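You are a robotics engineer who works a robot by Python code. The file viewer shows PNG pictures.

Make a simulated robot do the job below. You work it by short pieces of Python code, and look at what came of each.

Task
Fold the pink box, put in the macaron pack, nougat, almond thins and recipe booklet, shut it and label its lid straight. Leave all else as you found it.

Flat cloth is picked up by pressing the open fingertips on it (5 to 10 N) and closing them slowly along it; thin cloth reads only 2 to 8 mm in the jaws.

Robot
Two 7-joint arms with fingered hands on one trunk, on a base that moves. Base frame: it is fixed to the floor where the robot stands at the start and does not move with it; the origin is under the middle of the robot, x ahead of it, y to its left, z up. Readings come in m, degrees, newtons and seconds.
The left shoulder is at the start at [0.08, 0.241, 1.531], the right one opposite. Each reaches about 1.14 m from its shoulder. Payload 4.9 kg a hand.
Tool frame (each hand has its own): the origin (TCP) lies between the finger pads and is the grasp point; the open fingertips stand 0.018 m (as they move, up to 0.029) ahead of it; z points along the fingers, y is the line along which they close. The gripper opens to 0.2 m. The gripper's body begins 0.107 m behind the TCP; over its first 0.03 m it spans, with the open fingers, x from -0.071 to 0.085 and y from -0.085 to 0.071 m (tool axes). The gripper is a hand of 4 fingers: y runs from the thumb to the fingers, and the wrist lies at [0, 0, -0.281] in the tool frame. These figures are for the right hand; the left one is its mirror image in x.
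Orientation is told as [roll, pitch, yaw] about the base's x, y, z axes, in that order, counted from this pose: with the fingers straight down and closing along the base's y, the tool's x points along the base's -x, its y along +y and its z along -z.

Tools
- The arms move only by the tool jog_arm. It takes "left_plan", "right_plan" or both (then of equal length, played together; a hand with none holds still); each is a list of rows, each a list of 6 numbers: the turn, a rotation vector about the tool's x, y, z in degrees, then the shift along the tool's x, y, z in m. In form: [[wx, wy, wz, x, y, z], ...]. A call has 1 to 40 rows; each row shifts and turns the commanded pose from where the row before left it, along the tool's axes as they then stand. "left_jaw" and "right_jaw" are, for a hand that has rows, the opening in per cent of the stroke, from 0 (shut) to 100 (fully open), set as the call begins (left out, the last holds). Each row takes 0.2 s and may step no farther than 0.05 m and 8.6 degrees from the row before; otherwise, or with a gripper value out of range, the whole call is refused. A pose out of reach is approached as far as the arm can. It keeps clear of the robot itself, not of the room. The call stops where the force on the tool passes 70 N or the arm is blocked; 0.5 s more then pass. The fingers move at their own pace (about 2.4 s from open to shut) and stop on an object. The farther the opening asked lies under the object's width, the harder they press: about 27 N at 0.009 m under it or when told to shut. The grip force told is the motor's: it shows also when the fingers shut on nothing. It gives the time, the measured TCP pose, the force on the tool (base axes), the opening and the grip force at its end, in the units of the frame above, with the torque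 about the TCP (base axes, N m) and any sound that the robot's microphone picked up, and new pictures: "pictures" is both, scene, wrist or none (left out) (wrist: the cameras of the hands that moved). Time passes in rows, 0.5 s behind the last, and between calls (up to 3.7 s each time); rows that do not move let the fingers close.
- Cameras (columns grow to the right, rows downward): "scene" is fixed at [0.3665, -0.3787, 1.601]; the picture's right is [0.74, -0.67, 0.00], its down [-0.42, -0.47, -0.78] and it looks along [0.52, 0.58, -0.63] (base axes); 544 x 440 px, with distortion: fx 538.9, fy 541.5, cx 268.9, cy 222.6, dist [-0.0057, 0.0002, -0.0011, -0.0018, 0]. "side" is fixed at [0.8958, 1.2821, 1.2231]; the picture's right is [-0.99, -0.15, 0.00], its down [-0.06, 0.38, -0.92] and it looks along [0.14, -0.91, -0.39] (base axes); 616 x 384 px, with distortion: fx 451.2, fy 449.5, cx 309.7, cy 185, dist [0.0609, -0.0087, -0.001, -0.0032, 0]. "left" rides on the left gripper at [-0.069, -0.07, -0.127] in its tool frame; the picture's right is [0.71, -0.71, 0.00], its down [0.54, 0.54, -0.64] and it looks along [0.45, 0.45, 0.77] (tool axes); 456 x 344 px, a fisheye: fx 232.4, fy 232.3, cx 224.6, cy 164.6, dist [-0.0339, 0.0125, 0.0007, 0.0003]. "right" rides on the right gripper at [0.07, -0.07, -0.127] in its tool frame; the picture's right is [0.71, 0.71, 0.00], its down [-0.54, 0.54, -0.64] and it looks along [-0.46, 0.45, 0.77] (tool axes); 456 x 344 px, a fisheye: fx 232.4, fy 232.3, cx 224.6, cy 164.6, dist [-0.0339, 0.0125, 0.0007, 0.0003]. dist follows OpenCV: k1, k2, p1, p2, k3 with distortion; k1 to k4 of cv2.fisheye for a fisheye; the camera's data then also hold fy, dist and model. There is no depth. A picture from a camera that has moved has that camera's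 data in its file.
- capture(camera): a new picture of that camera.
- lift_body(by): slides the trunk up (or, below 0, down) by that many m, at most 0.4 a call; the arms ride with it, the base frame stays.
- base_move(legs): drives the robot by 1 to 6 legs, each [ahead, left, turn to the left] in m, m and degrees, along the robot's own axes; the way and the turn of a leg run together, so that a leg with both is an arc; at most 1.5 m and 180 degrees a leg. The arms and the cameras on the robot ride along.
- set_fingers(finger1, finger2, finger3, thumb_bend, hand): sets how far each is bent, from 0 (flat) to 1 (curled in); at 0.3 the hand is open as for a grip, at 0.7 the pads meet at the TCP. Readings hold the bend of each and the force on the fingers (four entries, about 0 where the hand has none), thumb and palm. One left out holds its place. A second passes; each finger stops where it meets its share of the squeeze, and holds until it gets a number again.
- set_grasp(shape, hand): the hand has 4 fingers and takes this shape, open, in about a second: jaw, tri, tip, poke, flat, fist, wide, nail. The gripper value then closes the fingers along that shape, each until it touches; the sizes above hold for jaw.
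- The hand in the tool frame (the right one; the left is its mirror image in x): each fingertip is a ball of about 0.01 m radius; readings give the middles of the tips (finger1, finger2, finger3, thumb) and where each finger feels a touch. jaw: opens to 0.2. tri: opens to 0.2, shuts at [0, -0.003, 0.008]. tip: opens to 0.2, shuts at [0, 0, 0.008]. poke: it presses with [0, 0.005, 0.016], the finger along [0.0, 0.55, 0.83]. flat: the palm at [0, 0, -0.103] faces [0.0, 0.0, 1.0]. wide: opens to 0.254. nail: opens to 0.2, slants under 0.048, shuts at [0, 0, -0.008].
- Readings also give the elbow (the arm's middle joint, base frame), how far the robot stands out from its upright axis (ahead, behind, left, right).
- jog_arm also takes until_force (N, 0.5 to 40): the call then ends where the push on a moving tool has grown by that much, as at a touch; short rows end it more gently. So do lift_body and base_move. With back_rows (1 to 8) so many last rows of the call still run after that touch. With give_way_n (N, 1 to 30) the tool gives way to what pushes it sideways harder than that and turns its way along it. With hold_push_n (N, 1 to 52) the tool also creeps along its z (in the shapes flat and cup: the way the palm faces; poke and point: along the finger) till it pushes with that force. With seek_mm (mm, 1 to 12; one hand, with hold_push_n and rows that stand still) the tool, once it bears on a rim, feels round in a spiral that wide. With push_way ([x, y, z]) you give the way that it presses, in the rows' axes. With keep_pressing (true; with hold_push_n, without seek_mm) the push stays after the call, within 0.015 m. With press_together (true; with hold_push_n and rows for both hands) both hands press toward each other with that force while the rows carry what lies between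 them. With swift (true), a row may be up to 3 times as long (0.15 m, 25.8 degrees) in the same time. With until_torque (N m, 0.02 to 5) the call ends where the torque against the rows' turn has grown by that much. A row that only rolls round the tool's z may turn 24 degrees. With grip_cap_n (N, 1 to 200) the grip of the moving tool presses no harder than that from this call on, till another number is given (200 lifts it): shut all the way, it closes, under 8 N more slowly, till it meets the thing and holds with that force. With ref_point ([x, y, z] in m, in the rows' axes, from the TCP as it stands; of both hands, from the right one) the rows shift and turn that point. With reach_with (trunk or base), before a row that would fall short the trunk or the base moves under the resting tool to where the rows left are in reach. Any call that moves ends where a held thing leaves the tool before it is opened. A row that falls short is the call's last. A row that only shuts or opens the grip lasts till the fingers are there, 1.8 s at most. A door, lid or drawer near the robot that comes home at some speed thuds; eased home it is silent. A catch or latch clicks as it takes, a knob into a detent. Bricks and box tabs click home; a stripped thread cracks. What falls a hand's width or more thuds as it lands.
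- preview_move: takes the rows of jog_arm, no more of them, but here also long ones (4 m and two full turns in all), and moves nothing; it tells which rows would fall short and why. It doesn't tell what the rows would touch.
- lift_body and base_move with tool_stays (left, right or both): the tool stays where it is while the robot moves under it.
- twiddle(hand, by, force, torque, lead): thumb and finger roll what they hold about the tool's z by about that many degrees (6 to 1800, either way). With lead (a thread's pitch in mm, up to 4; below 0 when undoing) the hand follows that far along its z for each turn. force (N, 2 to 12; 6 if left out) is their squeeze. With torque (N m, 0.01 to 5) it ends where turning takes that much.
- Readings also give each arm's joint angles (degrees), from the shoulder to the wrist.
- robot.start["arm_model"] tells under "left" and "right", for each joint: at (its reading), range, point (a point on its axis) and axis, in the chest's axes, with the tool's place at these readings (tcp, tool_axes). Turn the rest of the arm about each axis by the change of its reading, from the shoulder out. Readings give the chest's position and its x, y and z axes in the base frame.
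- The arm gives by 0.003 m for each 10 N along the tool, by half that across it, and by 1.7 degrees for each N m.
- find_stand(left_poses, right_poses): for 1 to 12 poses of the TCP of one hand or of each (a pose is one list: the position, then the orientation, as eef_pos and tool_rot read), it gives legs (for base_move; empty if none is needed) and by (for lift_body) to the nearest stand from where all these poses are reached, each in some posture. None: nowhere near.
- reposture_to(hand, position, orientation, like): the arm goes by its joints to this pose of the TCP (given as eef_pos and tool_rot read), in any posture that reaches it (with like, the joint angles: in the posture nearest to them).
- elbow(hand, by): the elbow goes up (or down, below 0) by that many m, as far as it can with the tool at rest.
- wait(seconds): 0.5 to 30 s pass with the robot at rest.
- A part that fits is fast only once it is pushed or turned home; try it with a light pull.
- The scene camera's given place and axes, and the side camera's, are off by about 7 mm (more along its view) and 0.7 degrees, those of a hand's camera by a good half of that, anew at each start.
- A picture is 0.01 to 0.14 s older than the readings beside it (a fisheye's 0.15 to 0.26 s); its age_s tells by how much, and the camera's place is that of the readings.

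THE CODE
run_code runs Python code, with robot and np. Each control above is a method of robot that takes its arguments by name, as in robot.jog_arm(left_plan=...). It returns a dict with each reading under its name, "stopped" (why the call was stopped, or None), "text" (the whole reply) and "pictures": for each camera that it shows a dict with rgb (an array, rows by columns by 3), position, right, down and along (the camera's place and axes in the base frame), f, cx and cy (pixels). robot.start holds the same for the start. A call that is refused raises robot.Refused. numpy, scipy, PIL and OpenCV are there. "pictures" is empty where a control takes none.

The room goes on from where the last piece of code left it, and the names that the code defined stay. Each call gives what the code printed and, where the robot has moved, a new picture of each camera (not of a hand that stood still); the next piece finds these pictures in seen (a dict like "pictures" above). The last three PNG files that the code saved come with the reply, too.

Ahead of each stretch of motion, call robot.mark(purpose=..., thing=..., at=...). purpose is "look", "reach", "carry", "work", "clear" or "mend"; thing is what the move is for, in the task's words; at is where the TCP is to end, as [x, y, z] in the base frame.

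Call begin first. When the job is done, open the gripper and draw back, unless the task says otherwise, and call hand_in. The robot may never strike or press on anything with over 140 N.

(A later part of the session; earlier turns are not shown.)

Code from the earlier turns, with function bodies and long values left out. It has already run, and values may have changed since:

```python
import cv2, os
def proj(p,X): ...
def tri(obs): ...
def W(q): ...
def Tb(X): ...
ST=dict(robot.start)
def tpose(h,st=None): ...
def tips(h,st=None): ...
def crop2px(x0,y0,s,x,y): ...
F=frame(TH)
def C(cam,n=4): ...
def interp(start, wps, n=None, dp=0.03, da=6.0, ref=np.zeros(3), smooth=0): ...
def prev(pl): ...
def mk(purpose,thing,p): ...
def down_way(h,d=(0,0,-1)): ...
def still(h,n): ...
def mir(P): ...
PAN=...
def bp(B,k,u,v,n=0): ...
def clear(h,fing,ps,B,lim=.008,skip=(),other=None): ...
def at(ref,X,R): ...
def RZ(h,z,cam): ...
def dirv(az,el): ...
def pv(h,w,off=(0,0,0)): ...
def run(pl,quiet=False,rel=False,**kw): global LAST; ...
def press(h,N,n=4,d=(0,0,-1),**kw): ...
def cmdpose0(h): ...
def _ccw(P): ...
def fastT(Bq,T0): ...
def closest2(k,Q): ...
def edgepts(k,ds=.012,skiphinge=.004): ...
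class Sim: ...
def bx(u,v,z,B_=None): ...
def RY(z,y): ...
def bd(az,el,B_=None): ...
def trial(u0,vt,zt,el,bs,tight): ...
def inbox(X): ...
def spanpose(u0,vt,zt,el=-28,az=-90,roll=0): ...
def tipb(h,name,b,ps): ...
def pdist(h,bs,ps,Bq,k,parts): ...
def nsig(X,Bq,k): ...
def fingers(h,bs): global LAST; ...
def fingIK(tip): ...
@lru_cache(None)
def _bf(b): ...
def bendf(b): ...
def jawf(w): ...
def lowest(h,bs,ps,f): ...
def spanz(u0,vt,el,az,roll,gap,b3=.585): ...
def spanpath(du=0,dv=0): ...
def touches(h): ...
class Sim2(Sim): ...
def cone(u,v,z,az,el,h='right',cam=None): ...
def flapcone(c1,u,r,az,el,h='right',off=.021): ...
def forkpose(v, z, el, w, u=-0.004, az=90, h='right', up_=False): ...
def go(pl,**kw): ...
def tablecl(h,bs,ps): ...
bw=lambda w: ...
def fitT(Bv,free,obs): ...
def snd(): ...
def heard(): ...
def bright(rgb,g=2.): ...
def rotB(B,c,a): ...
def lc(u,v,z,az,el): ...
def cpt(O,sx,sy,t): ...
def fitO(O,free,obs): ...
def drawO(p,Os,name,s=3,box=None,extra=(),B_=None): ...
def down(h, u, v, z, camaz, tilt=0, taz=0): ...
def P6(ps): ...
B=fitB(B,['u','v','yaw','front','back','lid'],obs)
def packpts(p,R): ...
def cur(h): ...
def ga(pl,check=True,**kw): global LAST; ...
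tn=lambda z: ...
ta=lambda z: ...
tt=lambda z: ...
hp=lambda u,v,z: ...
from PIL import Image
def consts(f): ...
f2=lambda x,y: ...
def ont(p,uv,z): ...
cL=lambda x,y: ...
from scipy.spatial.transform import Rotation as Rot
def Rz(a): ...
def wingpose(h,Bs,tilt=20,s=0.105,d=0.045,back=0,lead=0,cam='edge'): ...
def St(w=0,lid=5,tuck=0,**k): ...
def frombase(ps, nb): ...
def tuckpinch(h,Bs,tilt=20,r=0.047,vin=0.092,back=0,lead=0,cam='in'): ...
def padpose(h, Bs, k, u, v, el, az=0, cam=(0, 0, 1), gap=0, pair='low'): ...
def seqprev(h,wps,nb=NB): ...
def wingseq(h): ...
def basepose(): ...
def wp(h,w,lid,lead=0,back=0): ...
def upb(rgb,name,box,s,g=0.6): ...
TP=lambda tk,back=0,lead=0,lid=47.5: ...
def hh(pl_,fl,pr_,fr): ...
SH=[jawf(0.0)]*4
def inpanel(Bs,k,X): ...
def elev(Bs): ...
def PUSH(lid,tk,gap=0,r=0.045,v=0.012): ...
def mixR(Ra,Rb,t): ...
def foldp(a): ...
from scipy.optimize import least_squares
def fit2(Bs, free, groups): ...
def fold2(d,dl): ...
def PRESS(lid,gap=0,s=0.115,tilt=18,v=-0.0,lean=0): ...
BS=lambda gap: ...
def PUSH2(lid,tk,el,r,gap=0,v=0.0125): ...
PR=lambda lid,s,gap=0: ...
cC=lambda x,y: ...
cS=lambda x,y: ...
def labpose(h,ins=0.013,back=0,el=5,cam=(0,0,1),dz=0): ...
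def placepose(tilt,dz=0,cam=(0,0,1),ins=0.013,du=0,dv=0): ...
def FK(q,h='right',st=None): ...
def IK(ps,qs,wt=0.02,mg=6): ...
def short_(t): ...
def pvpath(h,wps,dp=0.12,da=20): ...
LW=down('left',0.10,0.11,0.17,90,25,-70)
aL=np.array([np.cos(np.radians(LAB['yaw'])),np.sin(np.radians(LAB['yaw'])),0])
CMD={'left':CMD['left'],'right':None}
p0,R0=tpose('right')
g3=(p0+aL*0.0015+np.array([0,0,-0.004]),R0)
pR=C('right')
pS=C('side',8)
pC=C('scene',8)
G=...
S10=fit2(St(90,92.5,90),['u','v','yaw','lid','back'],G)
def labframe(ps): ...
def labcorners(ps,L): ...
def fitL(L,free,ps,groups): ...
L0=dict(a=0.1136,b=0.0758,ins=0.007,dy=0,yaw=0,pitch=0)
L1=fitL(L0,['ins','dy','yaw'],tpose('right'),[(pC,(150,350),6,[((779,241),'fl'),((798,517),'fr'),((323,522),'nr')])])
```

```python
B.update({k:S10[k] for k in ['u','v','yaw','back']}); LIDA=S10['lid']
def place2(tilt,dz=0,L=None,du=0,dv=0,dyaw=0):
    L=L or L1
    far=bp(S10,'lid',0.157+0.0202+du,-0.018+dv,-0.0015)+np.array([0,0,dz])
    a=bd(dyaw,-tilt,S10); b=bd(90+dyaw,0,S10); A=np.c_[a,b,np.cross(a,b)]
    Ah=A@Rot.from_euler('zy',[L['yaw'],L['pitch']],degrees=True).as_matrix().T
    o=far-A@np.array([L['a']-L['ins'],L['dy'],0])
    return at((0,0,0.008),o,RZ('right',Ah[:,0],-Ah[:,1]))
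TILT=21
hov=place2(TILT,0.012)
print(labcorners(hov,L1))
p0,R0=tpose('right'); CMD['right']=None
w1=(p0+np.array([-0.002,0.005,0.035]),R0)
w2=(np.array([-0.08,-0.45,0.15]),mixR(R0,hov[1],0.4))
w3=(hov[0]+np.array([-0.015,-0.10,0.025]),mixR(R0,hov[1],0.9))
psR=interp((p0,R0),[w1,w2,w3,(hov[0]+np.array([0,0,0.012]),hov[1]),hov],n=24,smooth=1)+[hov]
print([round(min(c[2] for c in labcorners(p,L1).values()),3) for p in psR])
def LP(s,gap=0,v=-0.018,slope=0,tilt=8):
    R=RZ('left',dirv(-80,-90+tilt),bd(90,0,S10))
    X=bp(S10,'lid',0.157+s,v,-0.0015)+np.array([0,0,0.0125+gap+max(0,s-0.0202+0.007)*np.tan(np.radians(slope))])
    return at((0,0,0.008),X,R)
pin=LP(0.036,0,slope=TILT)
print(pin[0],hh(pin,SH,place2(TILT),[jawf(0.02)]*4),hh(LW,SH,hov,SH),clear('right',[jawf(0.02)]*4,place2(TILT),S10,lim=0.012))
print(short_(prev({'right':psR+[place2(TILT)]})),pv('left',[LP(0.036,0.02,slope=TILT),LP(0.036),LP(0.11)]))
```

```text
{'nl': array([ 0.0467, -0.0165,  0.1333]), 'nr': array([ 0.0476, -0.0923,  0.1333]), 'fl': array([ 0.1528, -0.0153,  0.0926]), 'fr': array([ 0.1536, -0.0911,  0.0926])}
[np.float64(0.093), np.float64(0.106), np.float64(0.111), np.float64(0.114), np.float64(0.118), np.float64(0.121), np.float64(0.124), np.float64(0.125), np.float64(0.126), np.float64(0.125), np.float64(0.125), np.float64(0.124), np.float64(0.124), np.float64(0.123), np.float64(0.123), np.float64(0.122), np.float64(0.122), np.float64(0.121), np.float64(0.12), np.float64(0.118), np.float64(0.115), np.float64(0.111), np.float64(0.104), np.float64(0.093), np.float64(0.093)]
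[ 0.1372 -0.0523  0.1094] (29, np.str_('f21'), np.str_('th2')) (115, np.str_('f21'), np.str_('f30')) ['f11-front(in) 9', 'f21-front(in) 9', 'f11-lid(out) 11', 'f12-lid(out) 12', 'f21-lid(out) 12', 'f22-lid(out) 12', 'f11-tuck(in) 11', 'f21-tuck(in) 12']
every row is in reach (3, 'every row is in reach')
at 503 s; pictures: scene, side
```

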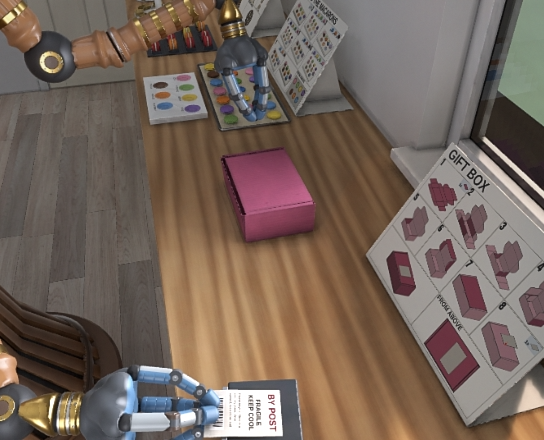

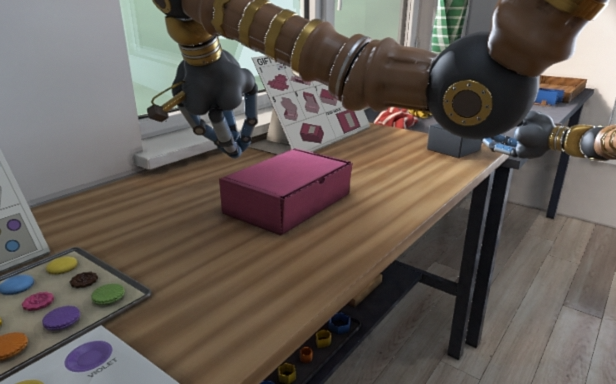

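```python
mk('carry','label',place2(TILT)[0])
ga({'right':psR})
pS=C('side',8); pC=C('scene',8); pR=C('right'); pL=C('left')
def drawL(p,ps,L,name,box,s,g=0.9,Bs=None):
    Bs=Bs or S10
    a=(255*(p['rgb']/255.)**g).astype(np.uint8)
    im=np.array(Image.fromarray(a).crop(box).resize(((box[2]-box[0])*s,(box[3]-box[1])*s),Image.BICUBIC)).copy()
    def poly(P,col):
        for i in range(len(P)):
            Q=[P[i]+(P[(i+1)%len(P)]-P[i])*t for t in np.linspace(0,1,8)]
            uv=np.array([np.array(proj(p,W(q))).reshape(-1)[:2] for q in Q]); uv=((uv+.5-np.array(box[:2]))*s-.5)
            cv2.polylines(im,[np.round(uv).astype(np.int32)],False,col,1,cv2.LINE_AA)
    if ps is not None:
        c=labcorners(ps,L); poly([c[k] for k in['nl','fl','fr','nr']],(0,255,255))
    poly([bp(Bs,'lid',u,v,-0.001) for u,v in PAN['lid'][3]],(0,255,0))
    poly([bp(Bs,'lid',0.157+0.0202+x,-0.018+y,-0.0015) for x,y in [(0,.038),(.1136,.038),(.1136,-.038),(0,-.038)]],(255,255,0))
    Image.fromarray(im).save(name)
import cv2
drawL(pC,tpose('right'),L1,'a.png',(205,135,330,250),8)
drawL(pS,tpose('right'),L1,'b.png',(210,115,370,240),6,0.8)
drawL(pR,tpose('right'),L1,'right.png',(120,0,400,260),3)
```

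```text
t 509.6 right p [ 0.0499 -0.0578  0.1336] err [ 4.2 -1.1 -0.3] 0.5 F [ 0.3  0.1 -0.5] w 0.0044 ff [26.8, 24.6, 19.4, 0.1, 19.8, 0.1] q [79.6, -46.3, -56.0, 96.0, -137.2, 18.1, -43.6]
at 510 s; pictures: scene, right, side, a.png, b.png, right.png
```

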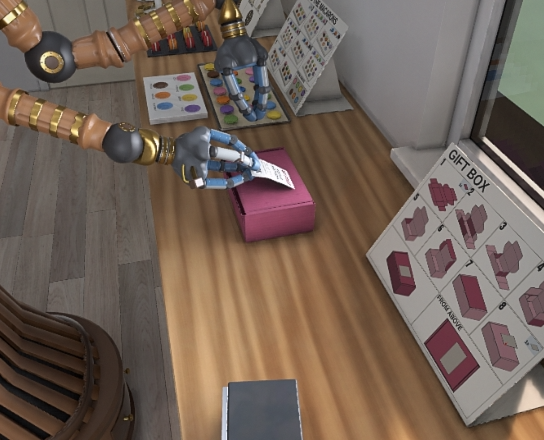

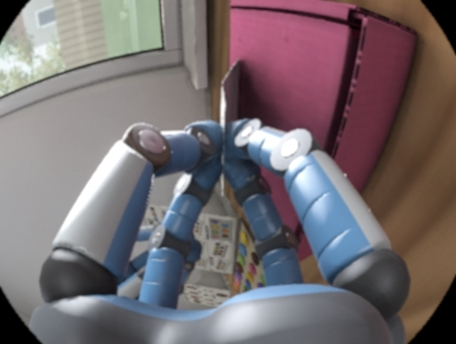

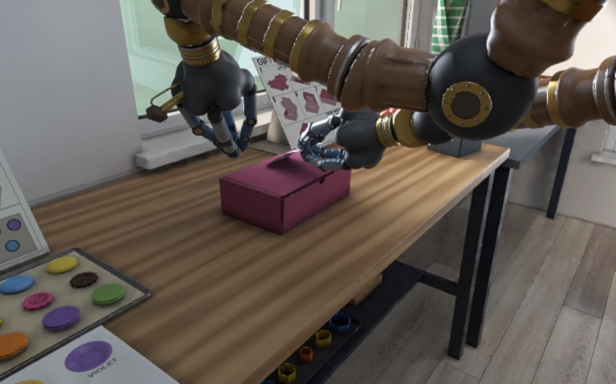

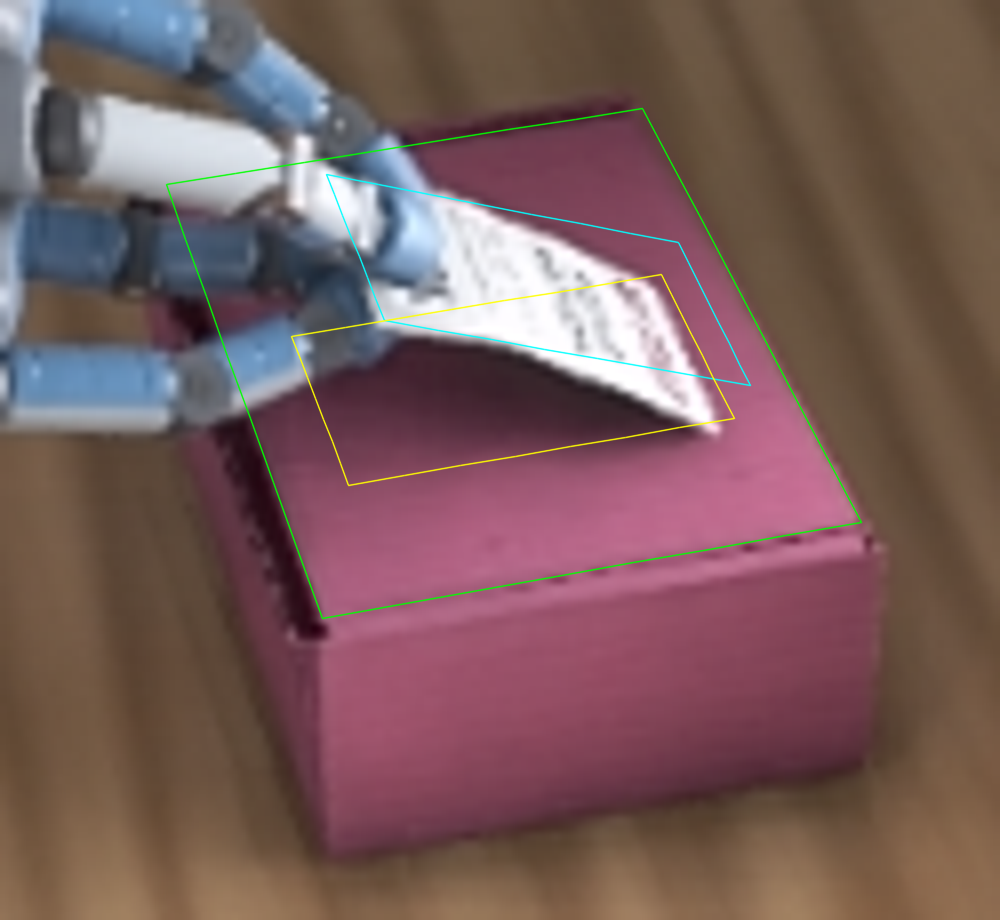

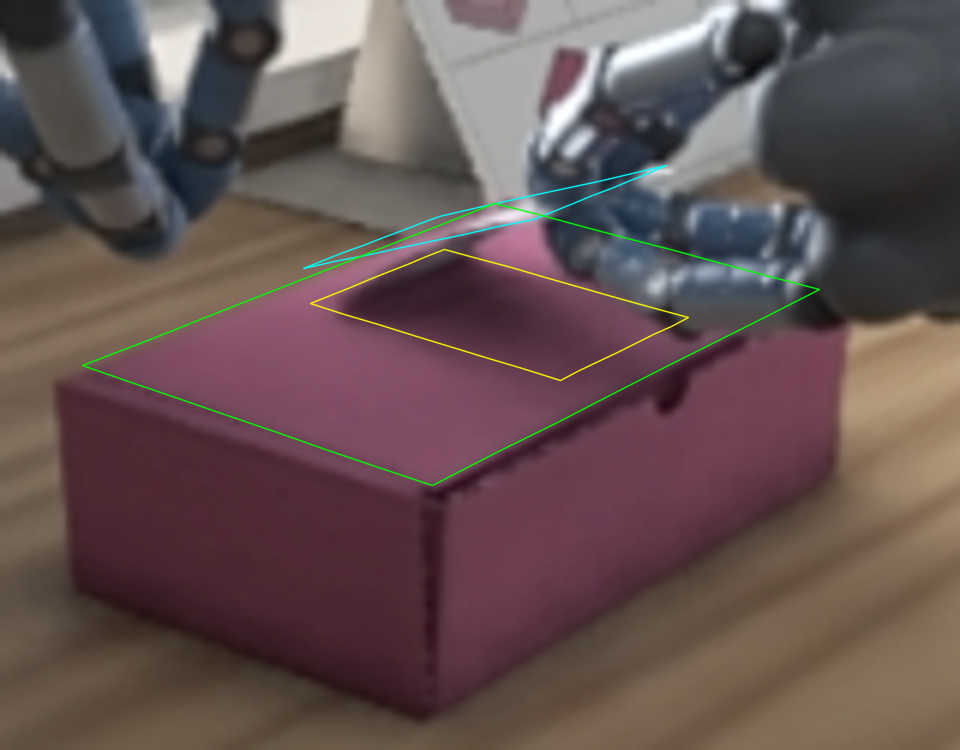

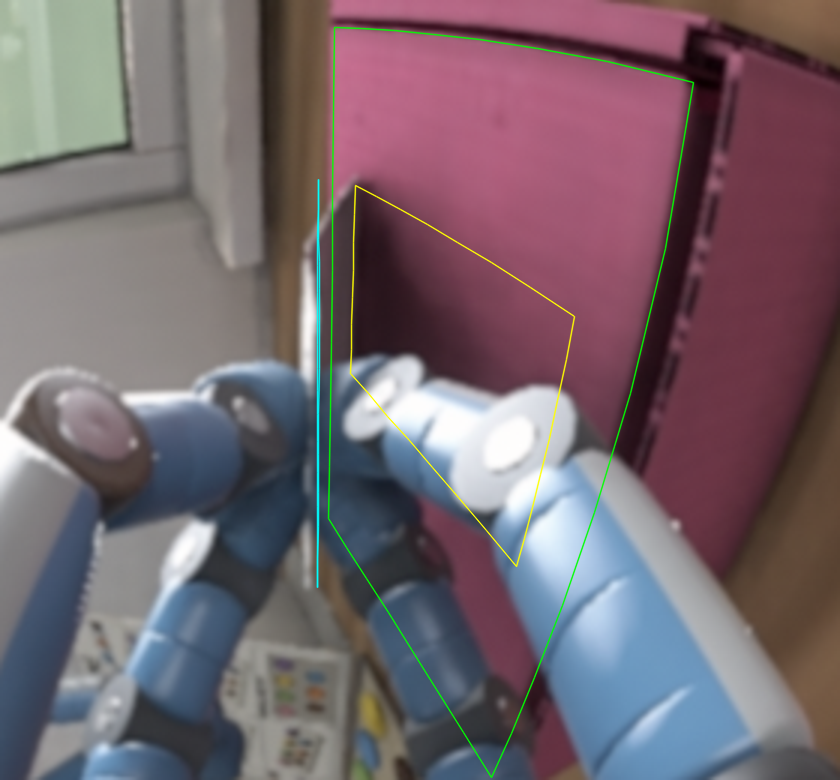

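```python
pR=C('right',12); pC=C('scene',12); pL=C('left',8)
upb(pC['rgb'],'a.png',(240,145,310,200),14,1.3)
upb(pR['rgb'],'right.png',(200,45,280,135),11,0.8)
upb(pL['rgb'],'left.png',(120,90,340,260),4,0.8)
```

```text
at 510 s; pictures: a.png, right.png, left.png
```

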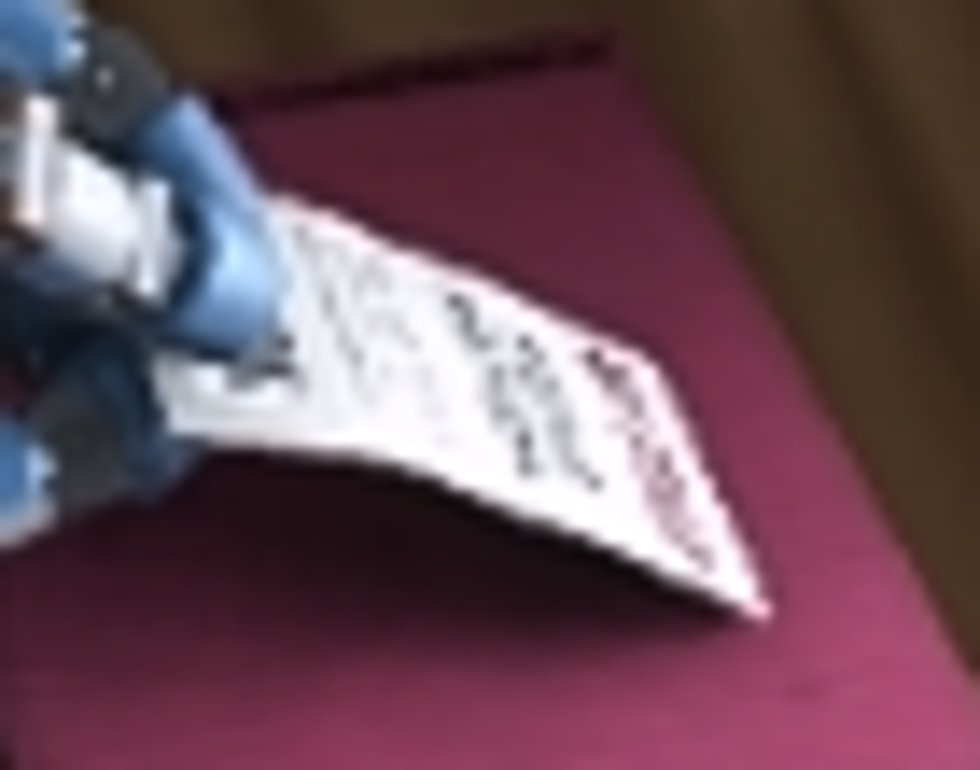

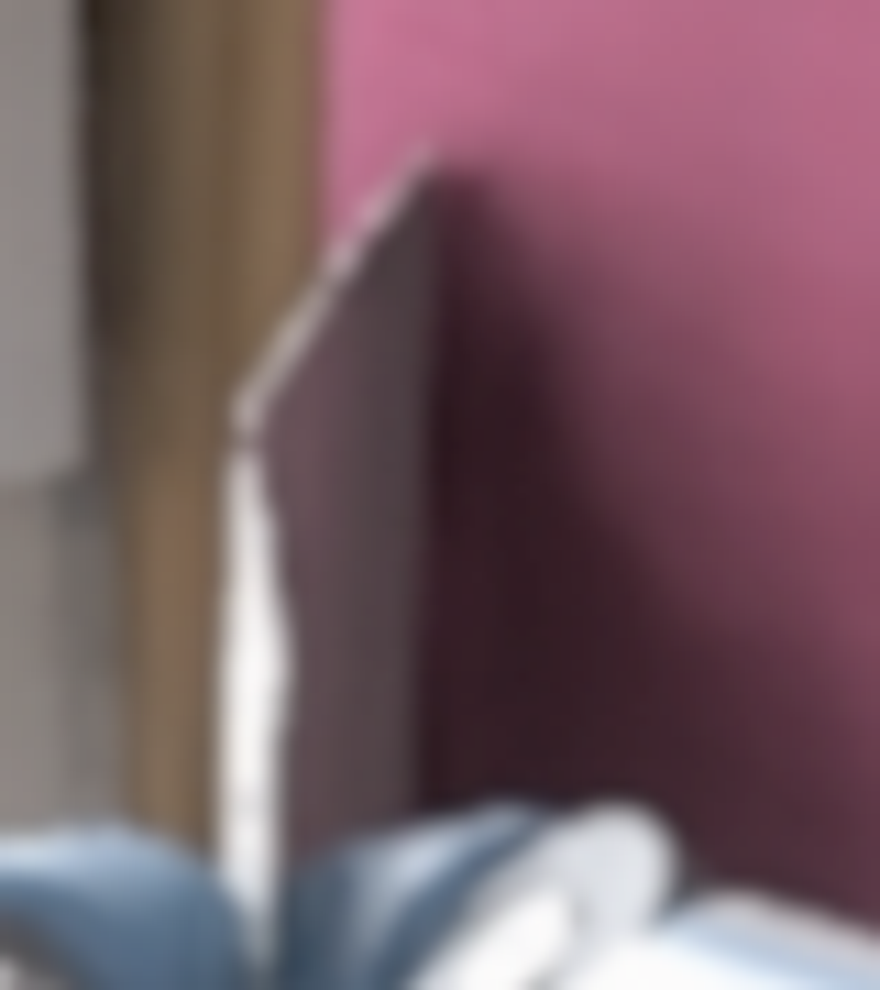

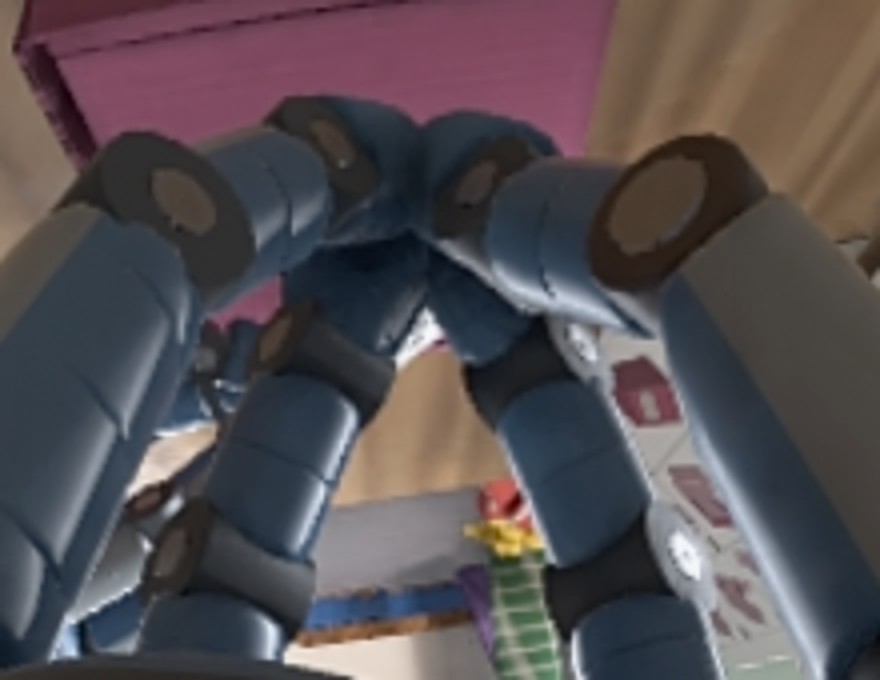

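```python
cC=lambda x,y:crop2px(240,145,14,x,y); cR=lambda x,y:crop2px(200,45,11,x,y)
def tr2(o):
    X=tri(o); X=X[0] if isinstance(X,tuple) else X; return Tb(X)
def lidc(X): q=inpanel(S10,'lid',X); return np.round([q[0]-0.157,q[1],-q[2]],4)
for nm,a,b in [('far right',(772,618),(437,142)),('bend right',(385,462),(240,410)),('near right',(172,428),(285,655))]:
    print(nm,lidc(tr2([(pC,cC(*a)),(pR,cR(*b))])))
for z in [0.0805,0.083]:
    print(z,[lidc(ont(pC,cC(*a),z)) for a in [(772,618),(648,355)]],[lidc(ont(pR,cR(*b),z)) for b in [(437,142),(415,800)]])
print({k:lidc(v) for k,v in labcorners(tpose('right'),L1).items()})
```

```text
far right [ 0.0257 -0.0618  0.0021]
bend right [ 0.0899 -0.0615  0.0459]
near right [ 0.1236 -0.0598  0.0571]
0.0805 [array([ 0.0258, -0.062 ,  0.0015]), array([0.0245, 0.0166, 0.0015])] [array([ 0.0233, -0.0609,  0.0015]), array([0.0223, 0.0098, 0.0015])]
0.083 [array([ 0.0268, -0.0653,  0.004 ]), array([0.0255, 0.013 , 0.004 ])] [array([ 0.0288, -0.0623,  0.0041]), array([0.0278, 0.0066, 0.0041])]
{'nl': array([0.1207, 0.0187, 0.056 ]), 'nr': array([ 0.1213, -0.0571,  0.056 ]), 'fl': array([0.0154, 0.0178, 0.0134]), 'fr': array([ 0.016 , -0.058 ,  0.0134])}
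at 510 s; pictures: none, as the robot has not moved
```

```python
err=tpose('right')[0]-cur('right')[0]
pl_=place2(TILT,-0.001,dv=0.003,dyaw=0.8)
pl_=(pl_[0]-np.array([0.002,0,0]),pl_[1])
psR=interp(cur('right'),[pl_],n=4); psR+=[pl_]*8
lp=LP(0.034,0.016,slope=TILT)
psL=interp(cur('left'),[(lp[0]+np.array([0,0.02,0.025]),lp[1]),lp],n=11,smooth=1)+[lp]
print(min(hh(a,SH,b,SH)[0] for a,b in zip(psL,psR)))
mk('carry','label',pl_[0])
ga({'left':psL,'right':psR})
pR=C('right',12); pC=C('scene',12); pL=C('left',8)
drawL(pC,tpose('right'),L1,'a.png',(205,135,330,250),8)
drawL(pR,tpose('right'),L1,'right.png',(150,0,350,200),5)
drawL(pL,tpose('right'),L1,'left.png',(80,0,380,220),3)
```

```text
44
t 512.5 left p [ 0.1388 -0.0524  0.1233] err [-0.4 -0.1 -1.4] 0.2 F [-0.5  0.4 -0.2] w 0.0001 ff [0.0, 0.0, 0.1, 0.0, 0.1, 0.0] q [-24.7, 39.0, 13.3, 57.3, -1.1, -92.0, -120.9]
t 512.5 right p [ 0.0459 -0.0555  0.1205] err [ 2.2 -0.4 -0.4] 0.3 F [0.8 0.3 0.1] w 0.0041 ff [27.9, 25.1, 18.7, 0.0, 19.7, 0.1] q [78.3, -44.2, -56.0, 94.5, -135.3, 17.4, -43.7]
at 512 s; pictures: scene, right, left, side, a.png, right.png, left.png
```

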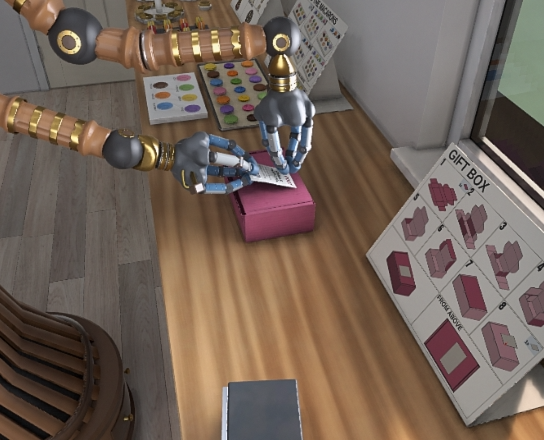

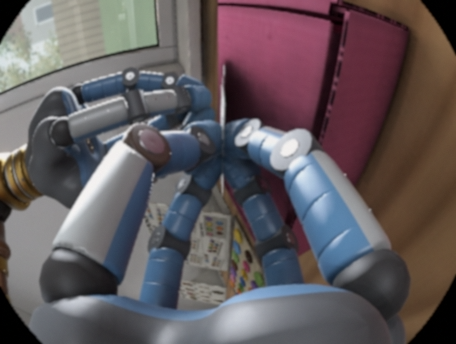

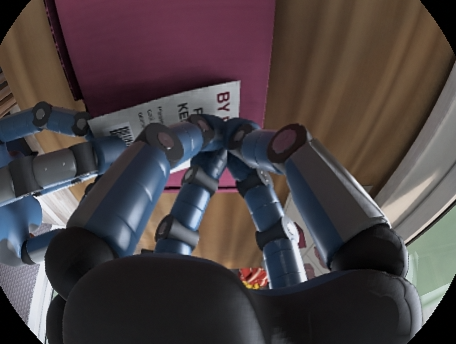

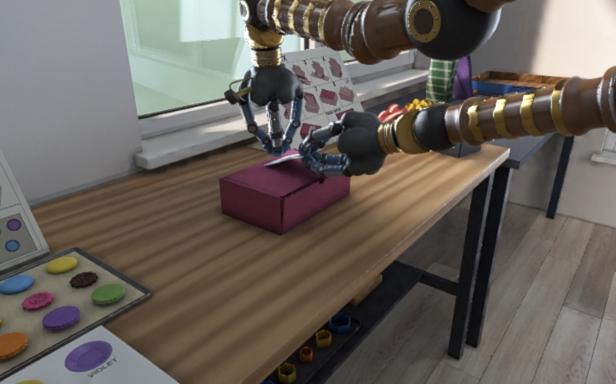

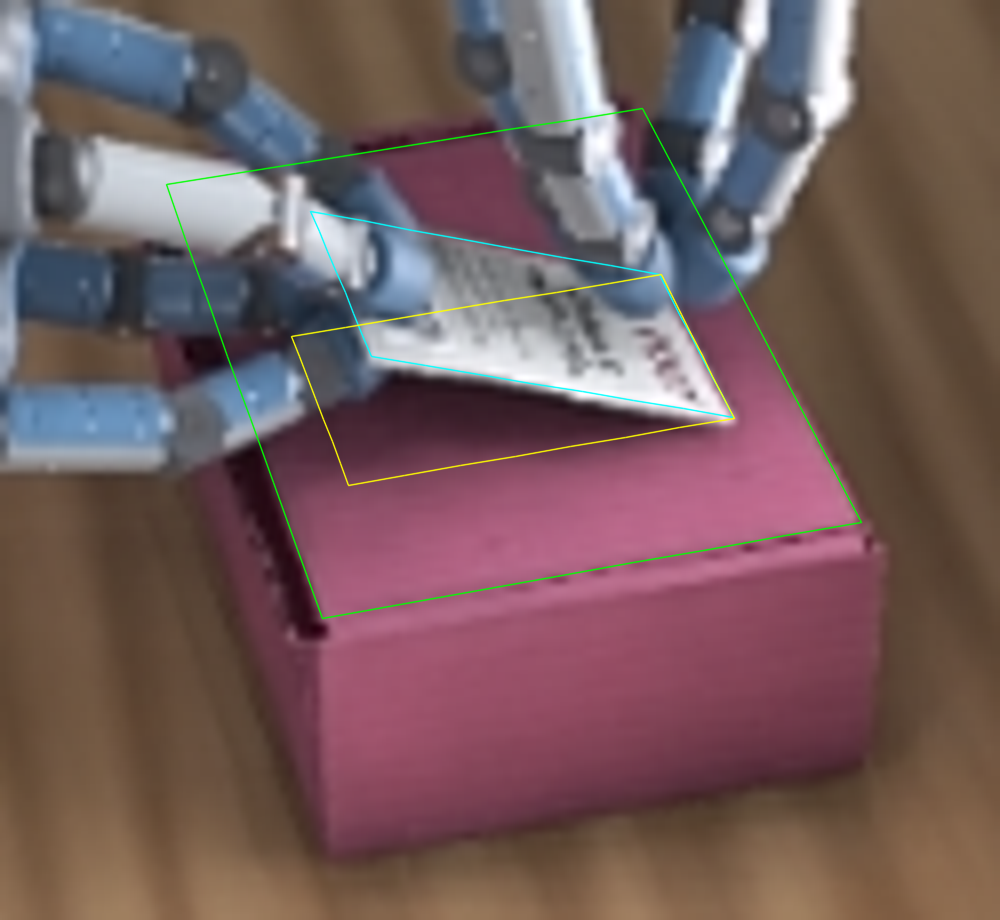

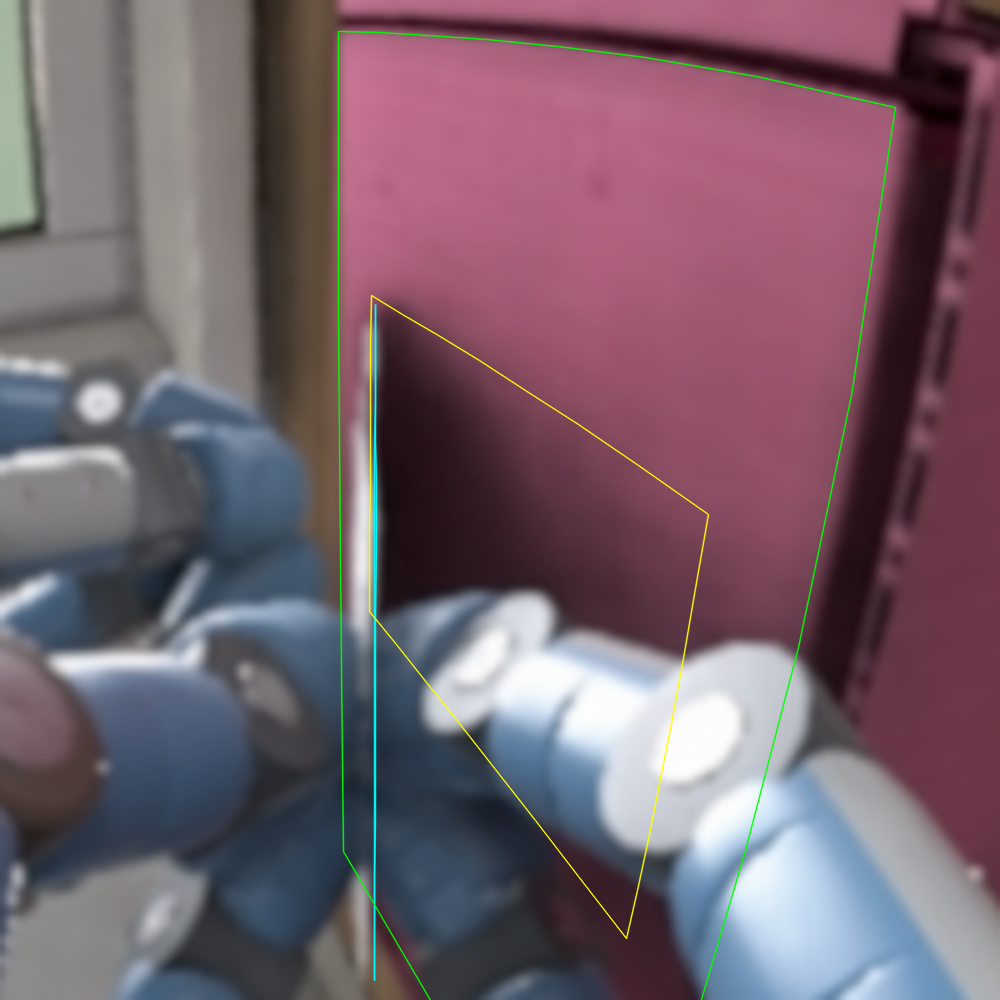

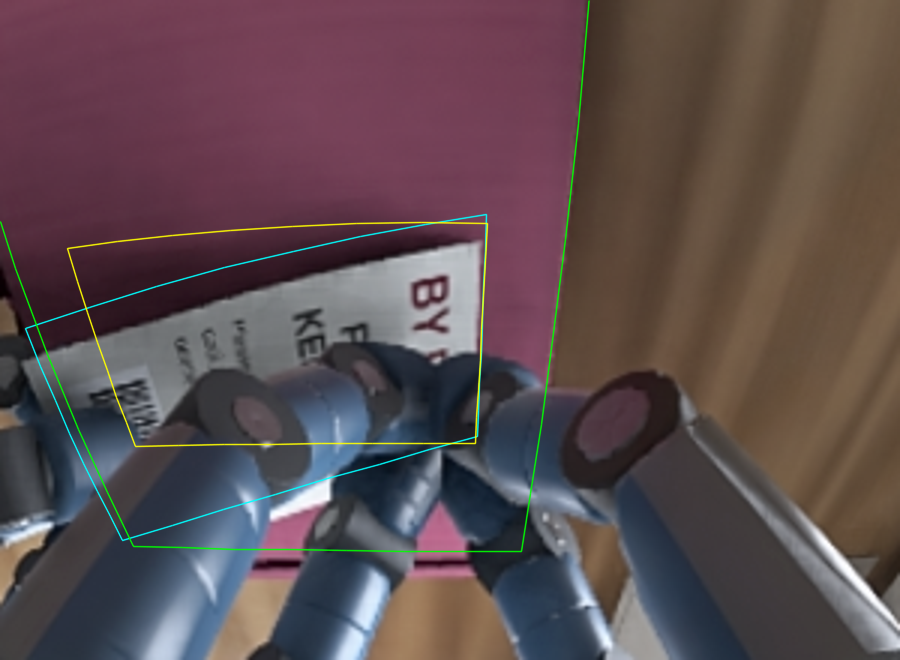

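```python
t=LP(0.028,-0.004,slope=TILT)
mk('work','label',t[0])
a=LP(0.028,0.008,slope=TILT)
ga({'left':[a]+interp(a,[t],n=5)},until_force=1.5)
print(lidc(Tb(np.array(tips('left'))).mean(0)))
press('left',3,n=3)
print(lidc(Tb(np.array(tips('left'))).mean(0)))
pR=C('right',8); pC=C('scene',8); pL=C('left',8)
drawL(pC,None,L1,'a.png',(205,135,330,250),8)
drawL(pR,None,L1,'right.png',(150,0,350,200),5)
drawL(pL,None,L1,'left.png',(80,0,380,220),3)
```

```text
>> ["stopped in row 6 (left hand): the force on the tool changed by as much as was asked; the commanded pose now lies on the row's line, as far along as the tool got"]
t 514.7 left p [ 0.1466 -0.053   0.1049] err [ 1.4 -0.8  2.4] 0.2 F [ 0.4 -0.3 -0.3] w 0.0001 ff [0.0, 0.1, 0.1, 0.0, 0.1, 0.0] q [-23.8, 40.4, 13.0, 52.1, -1.1, -88.2, -121.2]
[ 0.0262 -0.0197  0.0171]
t 515.8 left p [ 0.1464 -0.0528  0.1034] err [-0.1  0.3 -1.5] 0.2 F [-0.7  0.6  2.5] w 0.0001 ff [0.0, 0.1, 0.0, 0.0, 0.1, 0.1] q [-23.9, 40.3, 13.0, 52.0, -1.1, -88.1, -121.1]
[ 0.0264 -0.0194  0.0156]
at 516 s; pictures: scene, left, side, a.png, right.png, left.png
```

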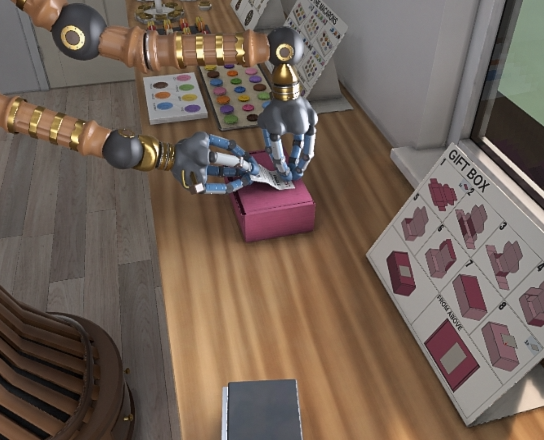

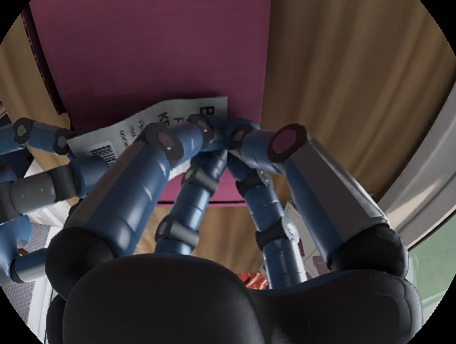

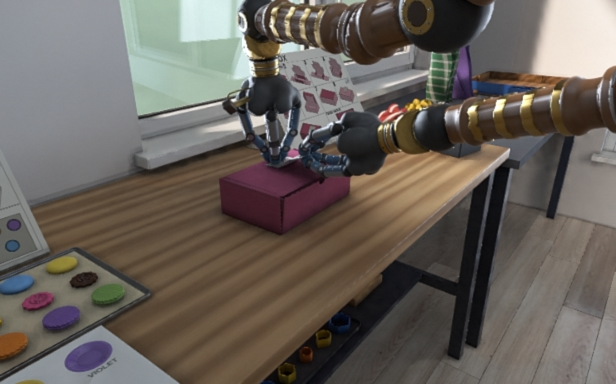

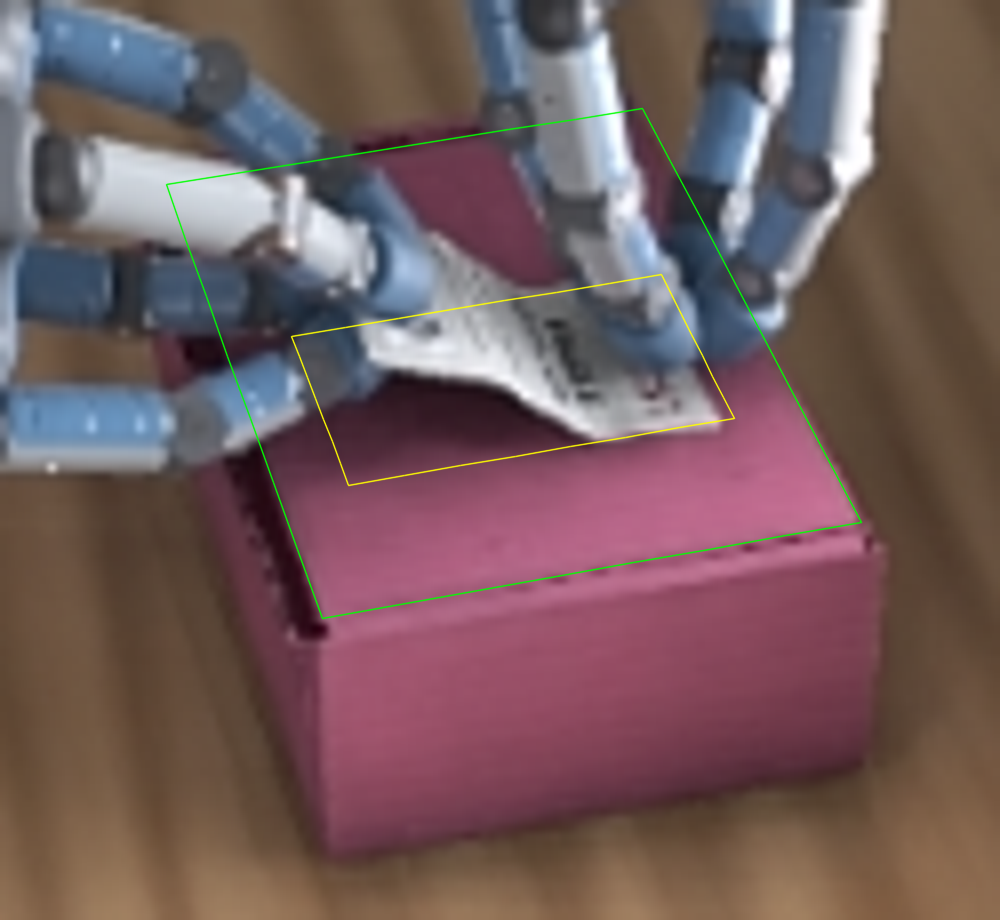

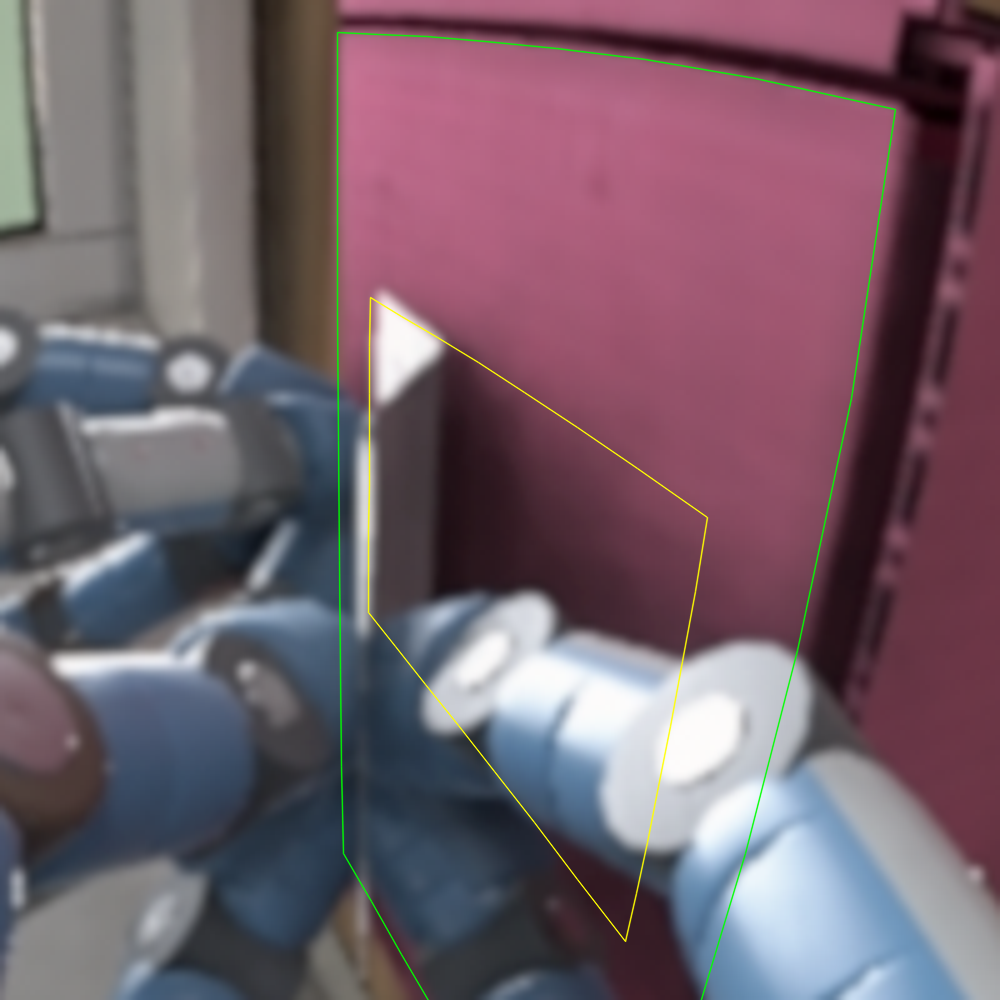

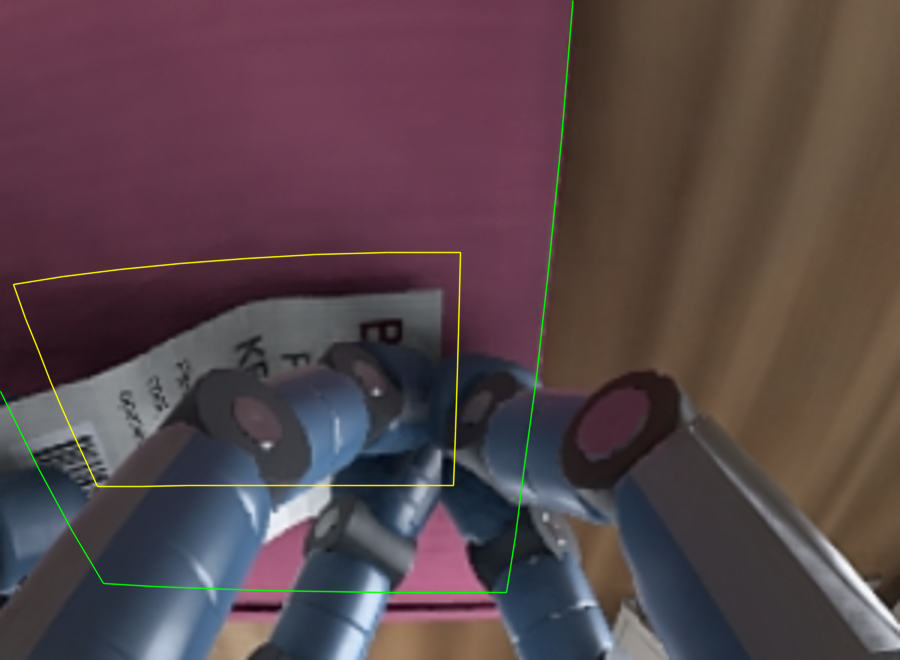

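```python
p0,R0=cur('right'); zz=R0[:,2]
r1=(p0-np.array([0.012,0,0]),R0); r2=(p0+np.array([-0.032,0,0.002]),R0); r3=(p0+np.array([-0.07,-0.02,0.025]),R0); r4=(p0+np.array([-0.12,-0.09,0.06]),R0)
ps=[(p0,R0),(p0,R0),r1,r2]+interp(r2,[r3,r4],n=6,smooth=1)
print([clear('right',[jawf(0.02)]*4,p,S10,lim=0.007) for p in ps])
mk('clear','label',r4[0])
ga({'right':ps},right_jaw=10)
print(F@np.array(ST['left_force']),lidc(Tb(np.array(tips('left'))).mean(0)))
pR=C('right',8); pC=C('scene',12); pL=C('left',8)
drawL(pC,None,L1,'a.png',(205,135,330,250),8)
drawL(pR,None,L1,'right.png',(150,0,350,200),5)
drawL(pL,None,L1,'left.png',(50,0,350,220),3)
```

```text
[[], [], [], [], [], [], [], [], [], []]
t 519.6 right p [-0.0734 -0.1459  0.1798] err [ 2.9 -0.7 -1.1] 0.2 F [-0.2  0.4  0.7] w 0.0192 ff [0.1, 0.1, 0.1, 0.0, 0.0, 0.0] q [78.8, -59.8, -34.7, 118.2, -129.0, 43.8, -56.6]
[ 0.1051 -0.3987  4.4   ] [ 0.0266 -0.0192  0.0153]
at 520 s; pictures: scene, right, side, a.png, right.png, left.png
```

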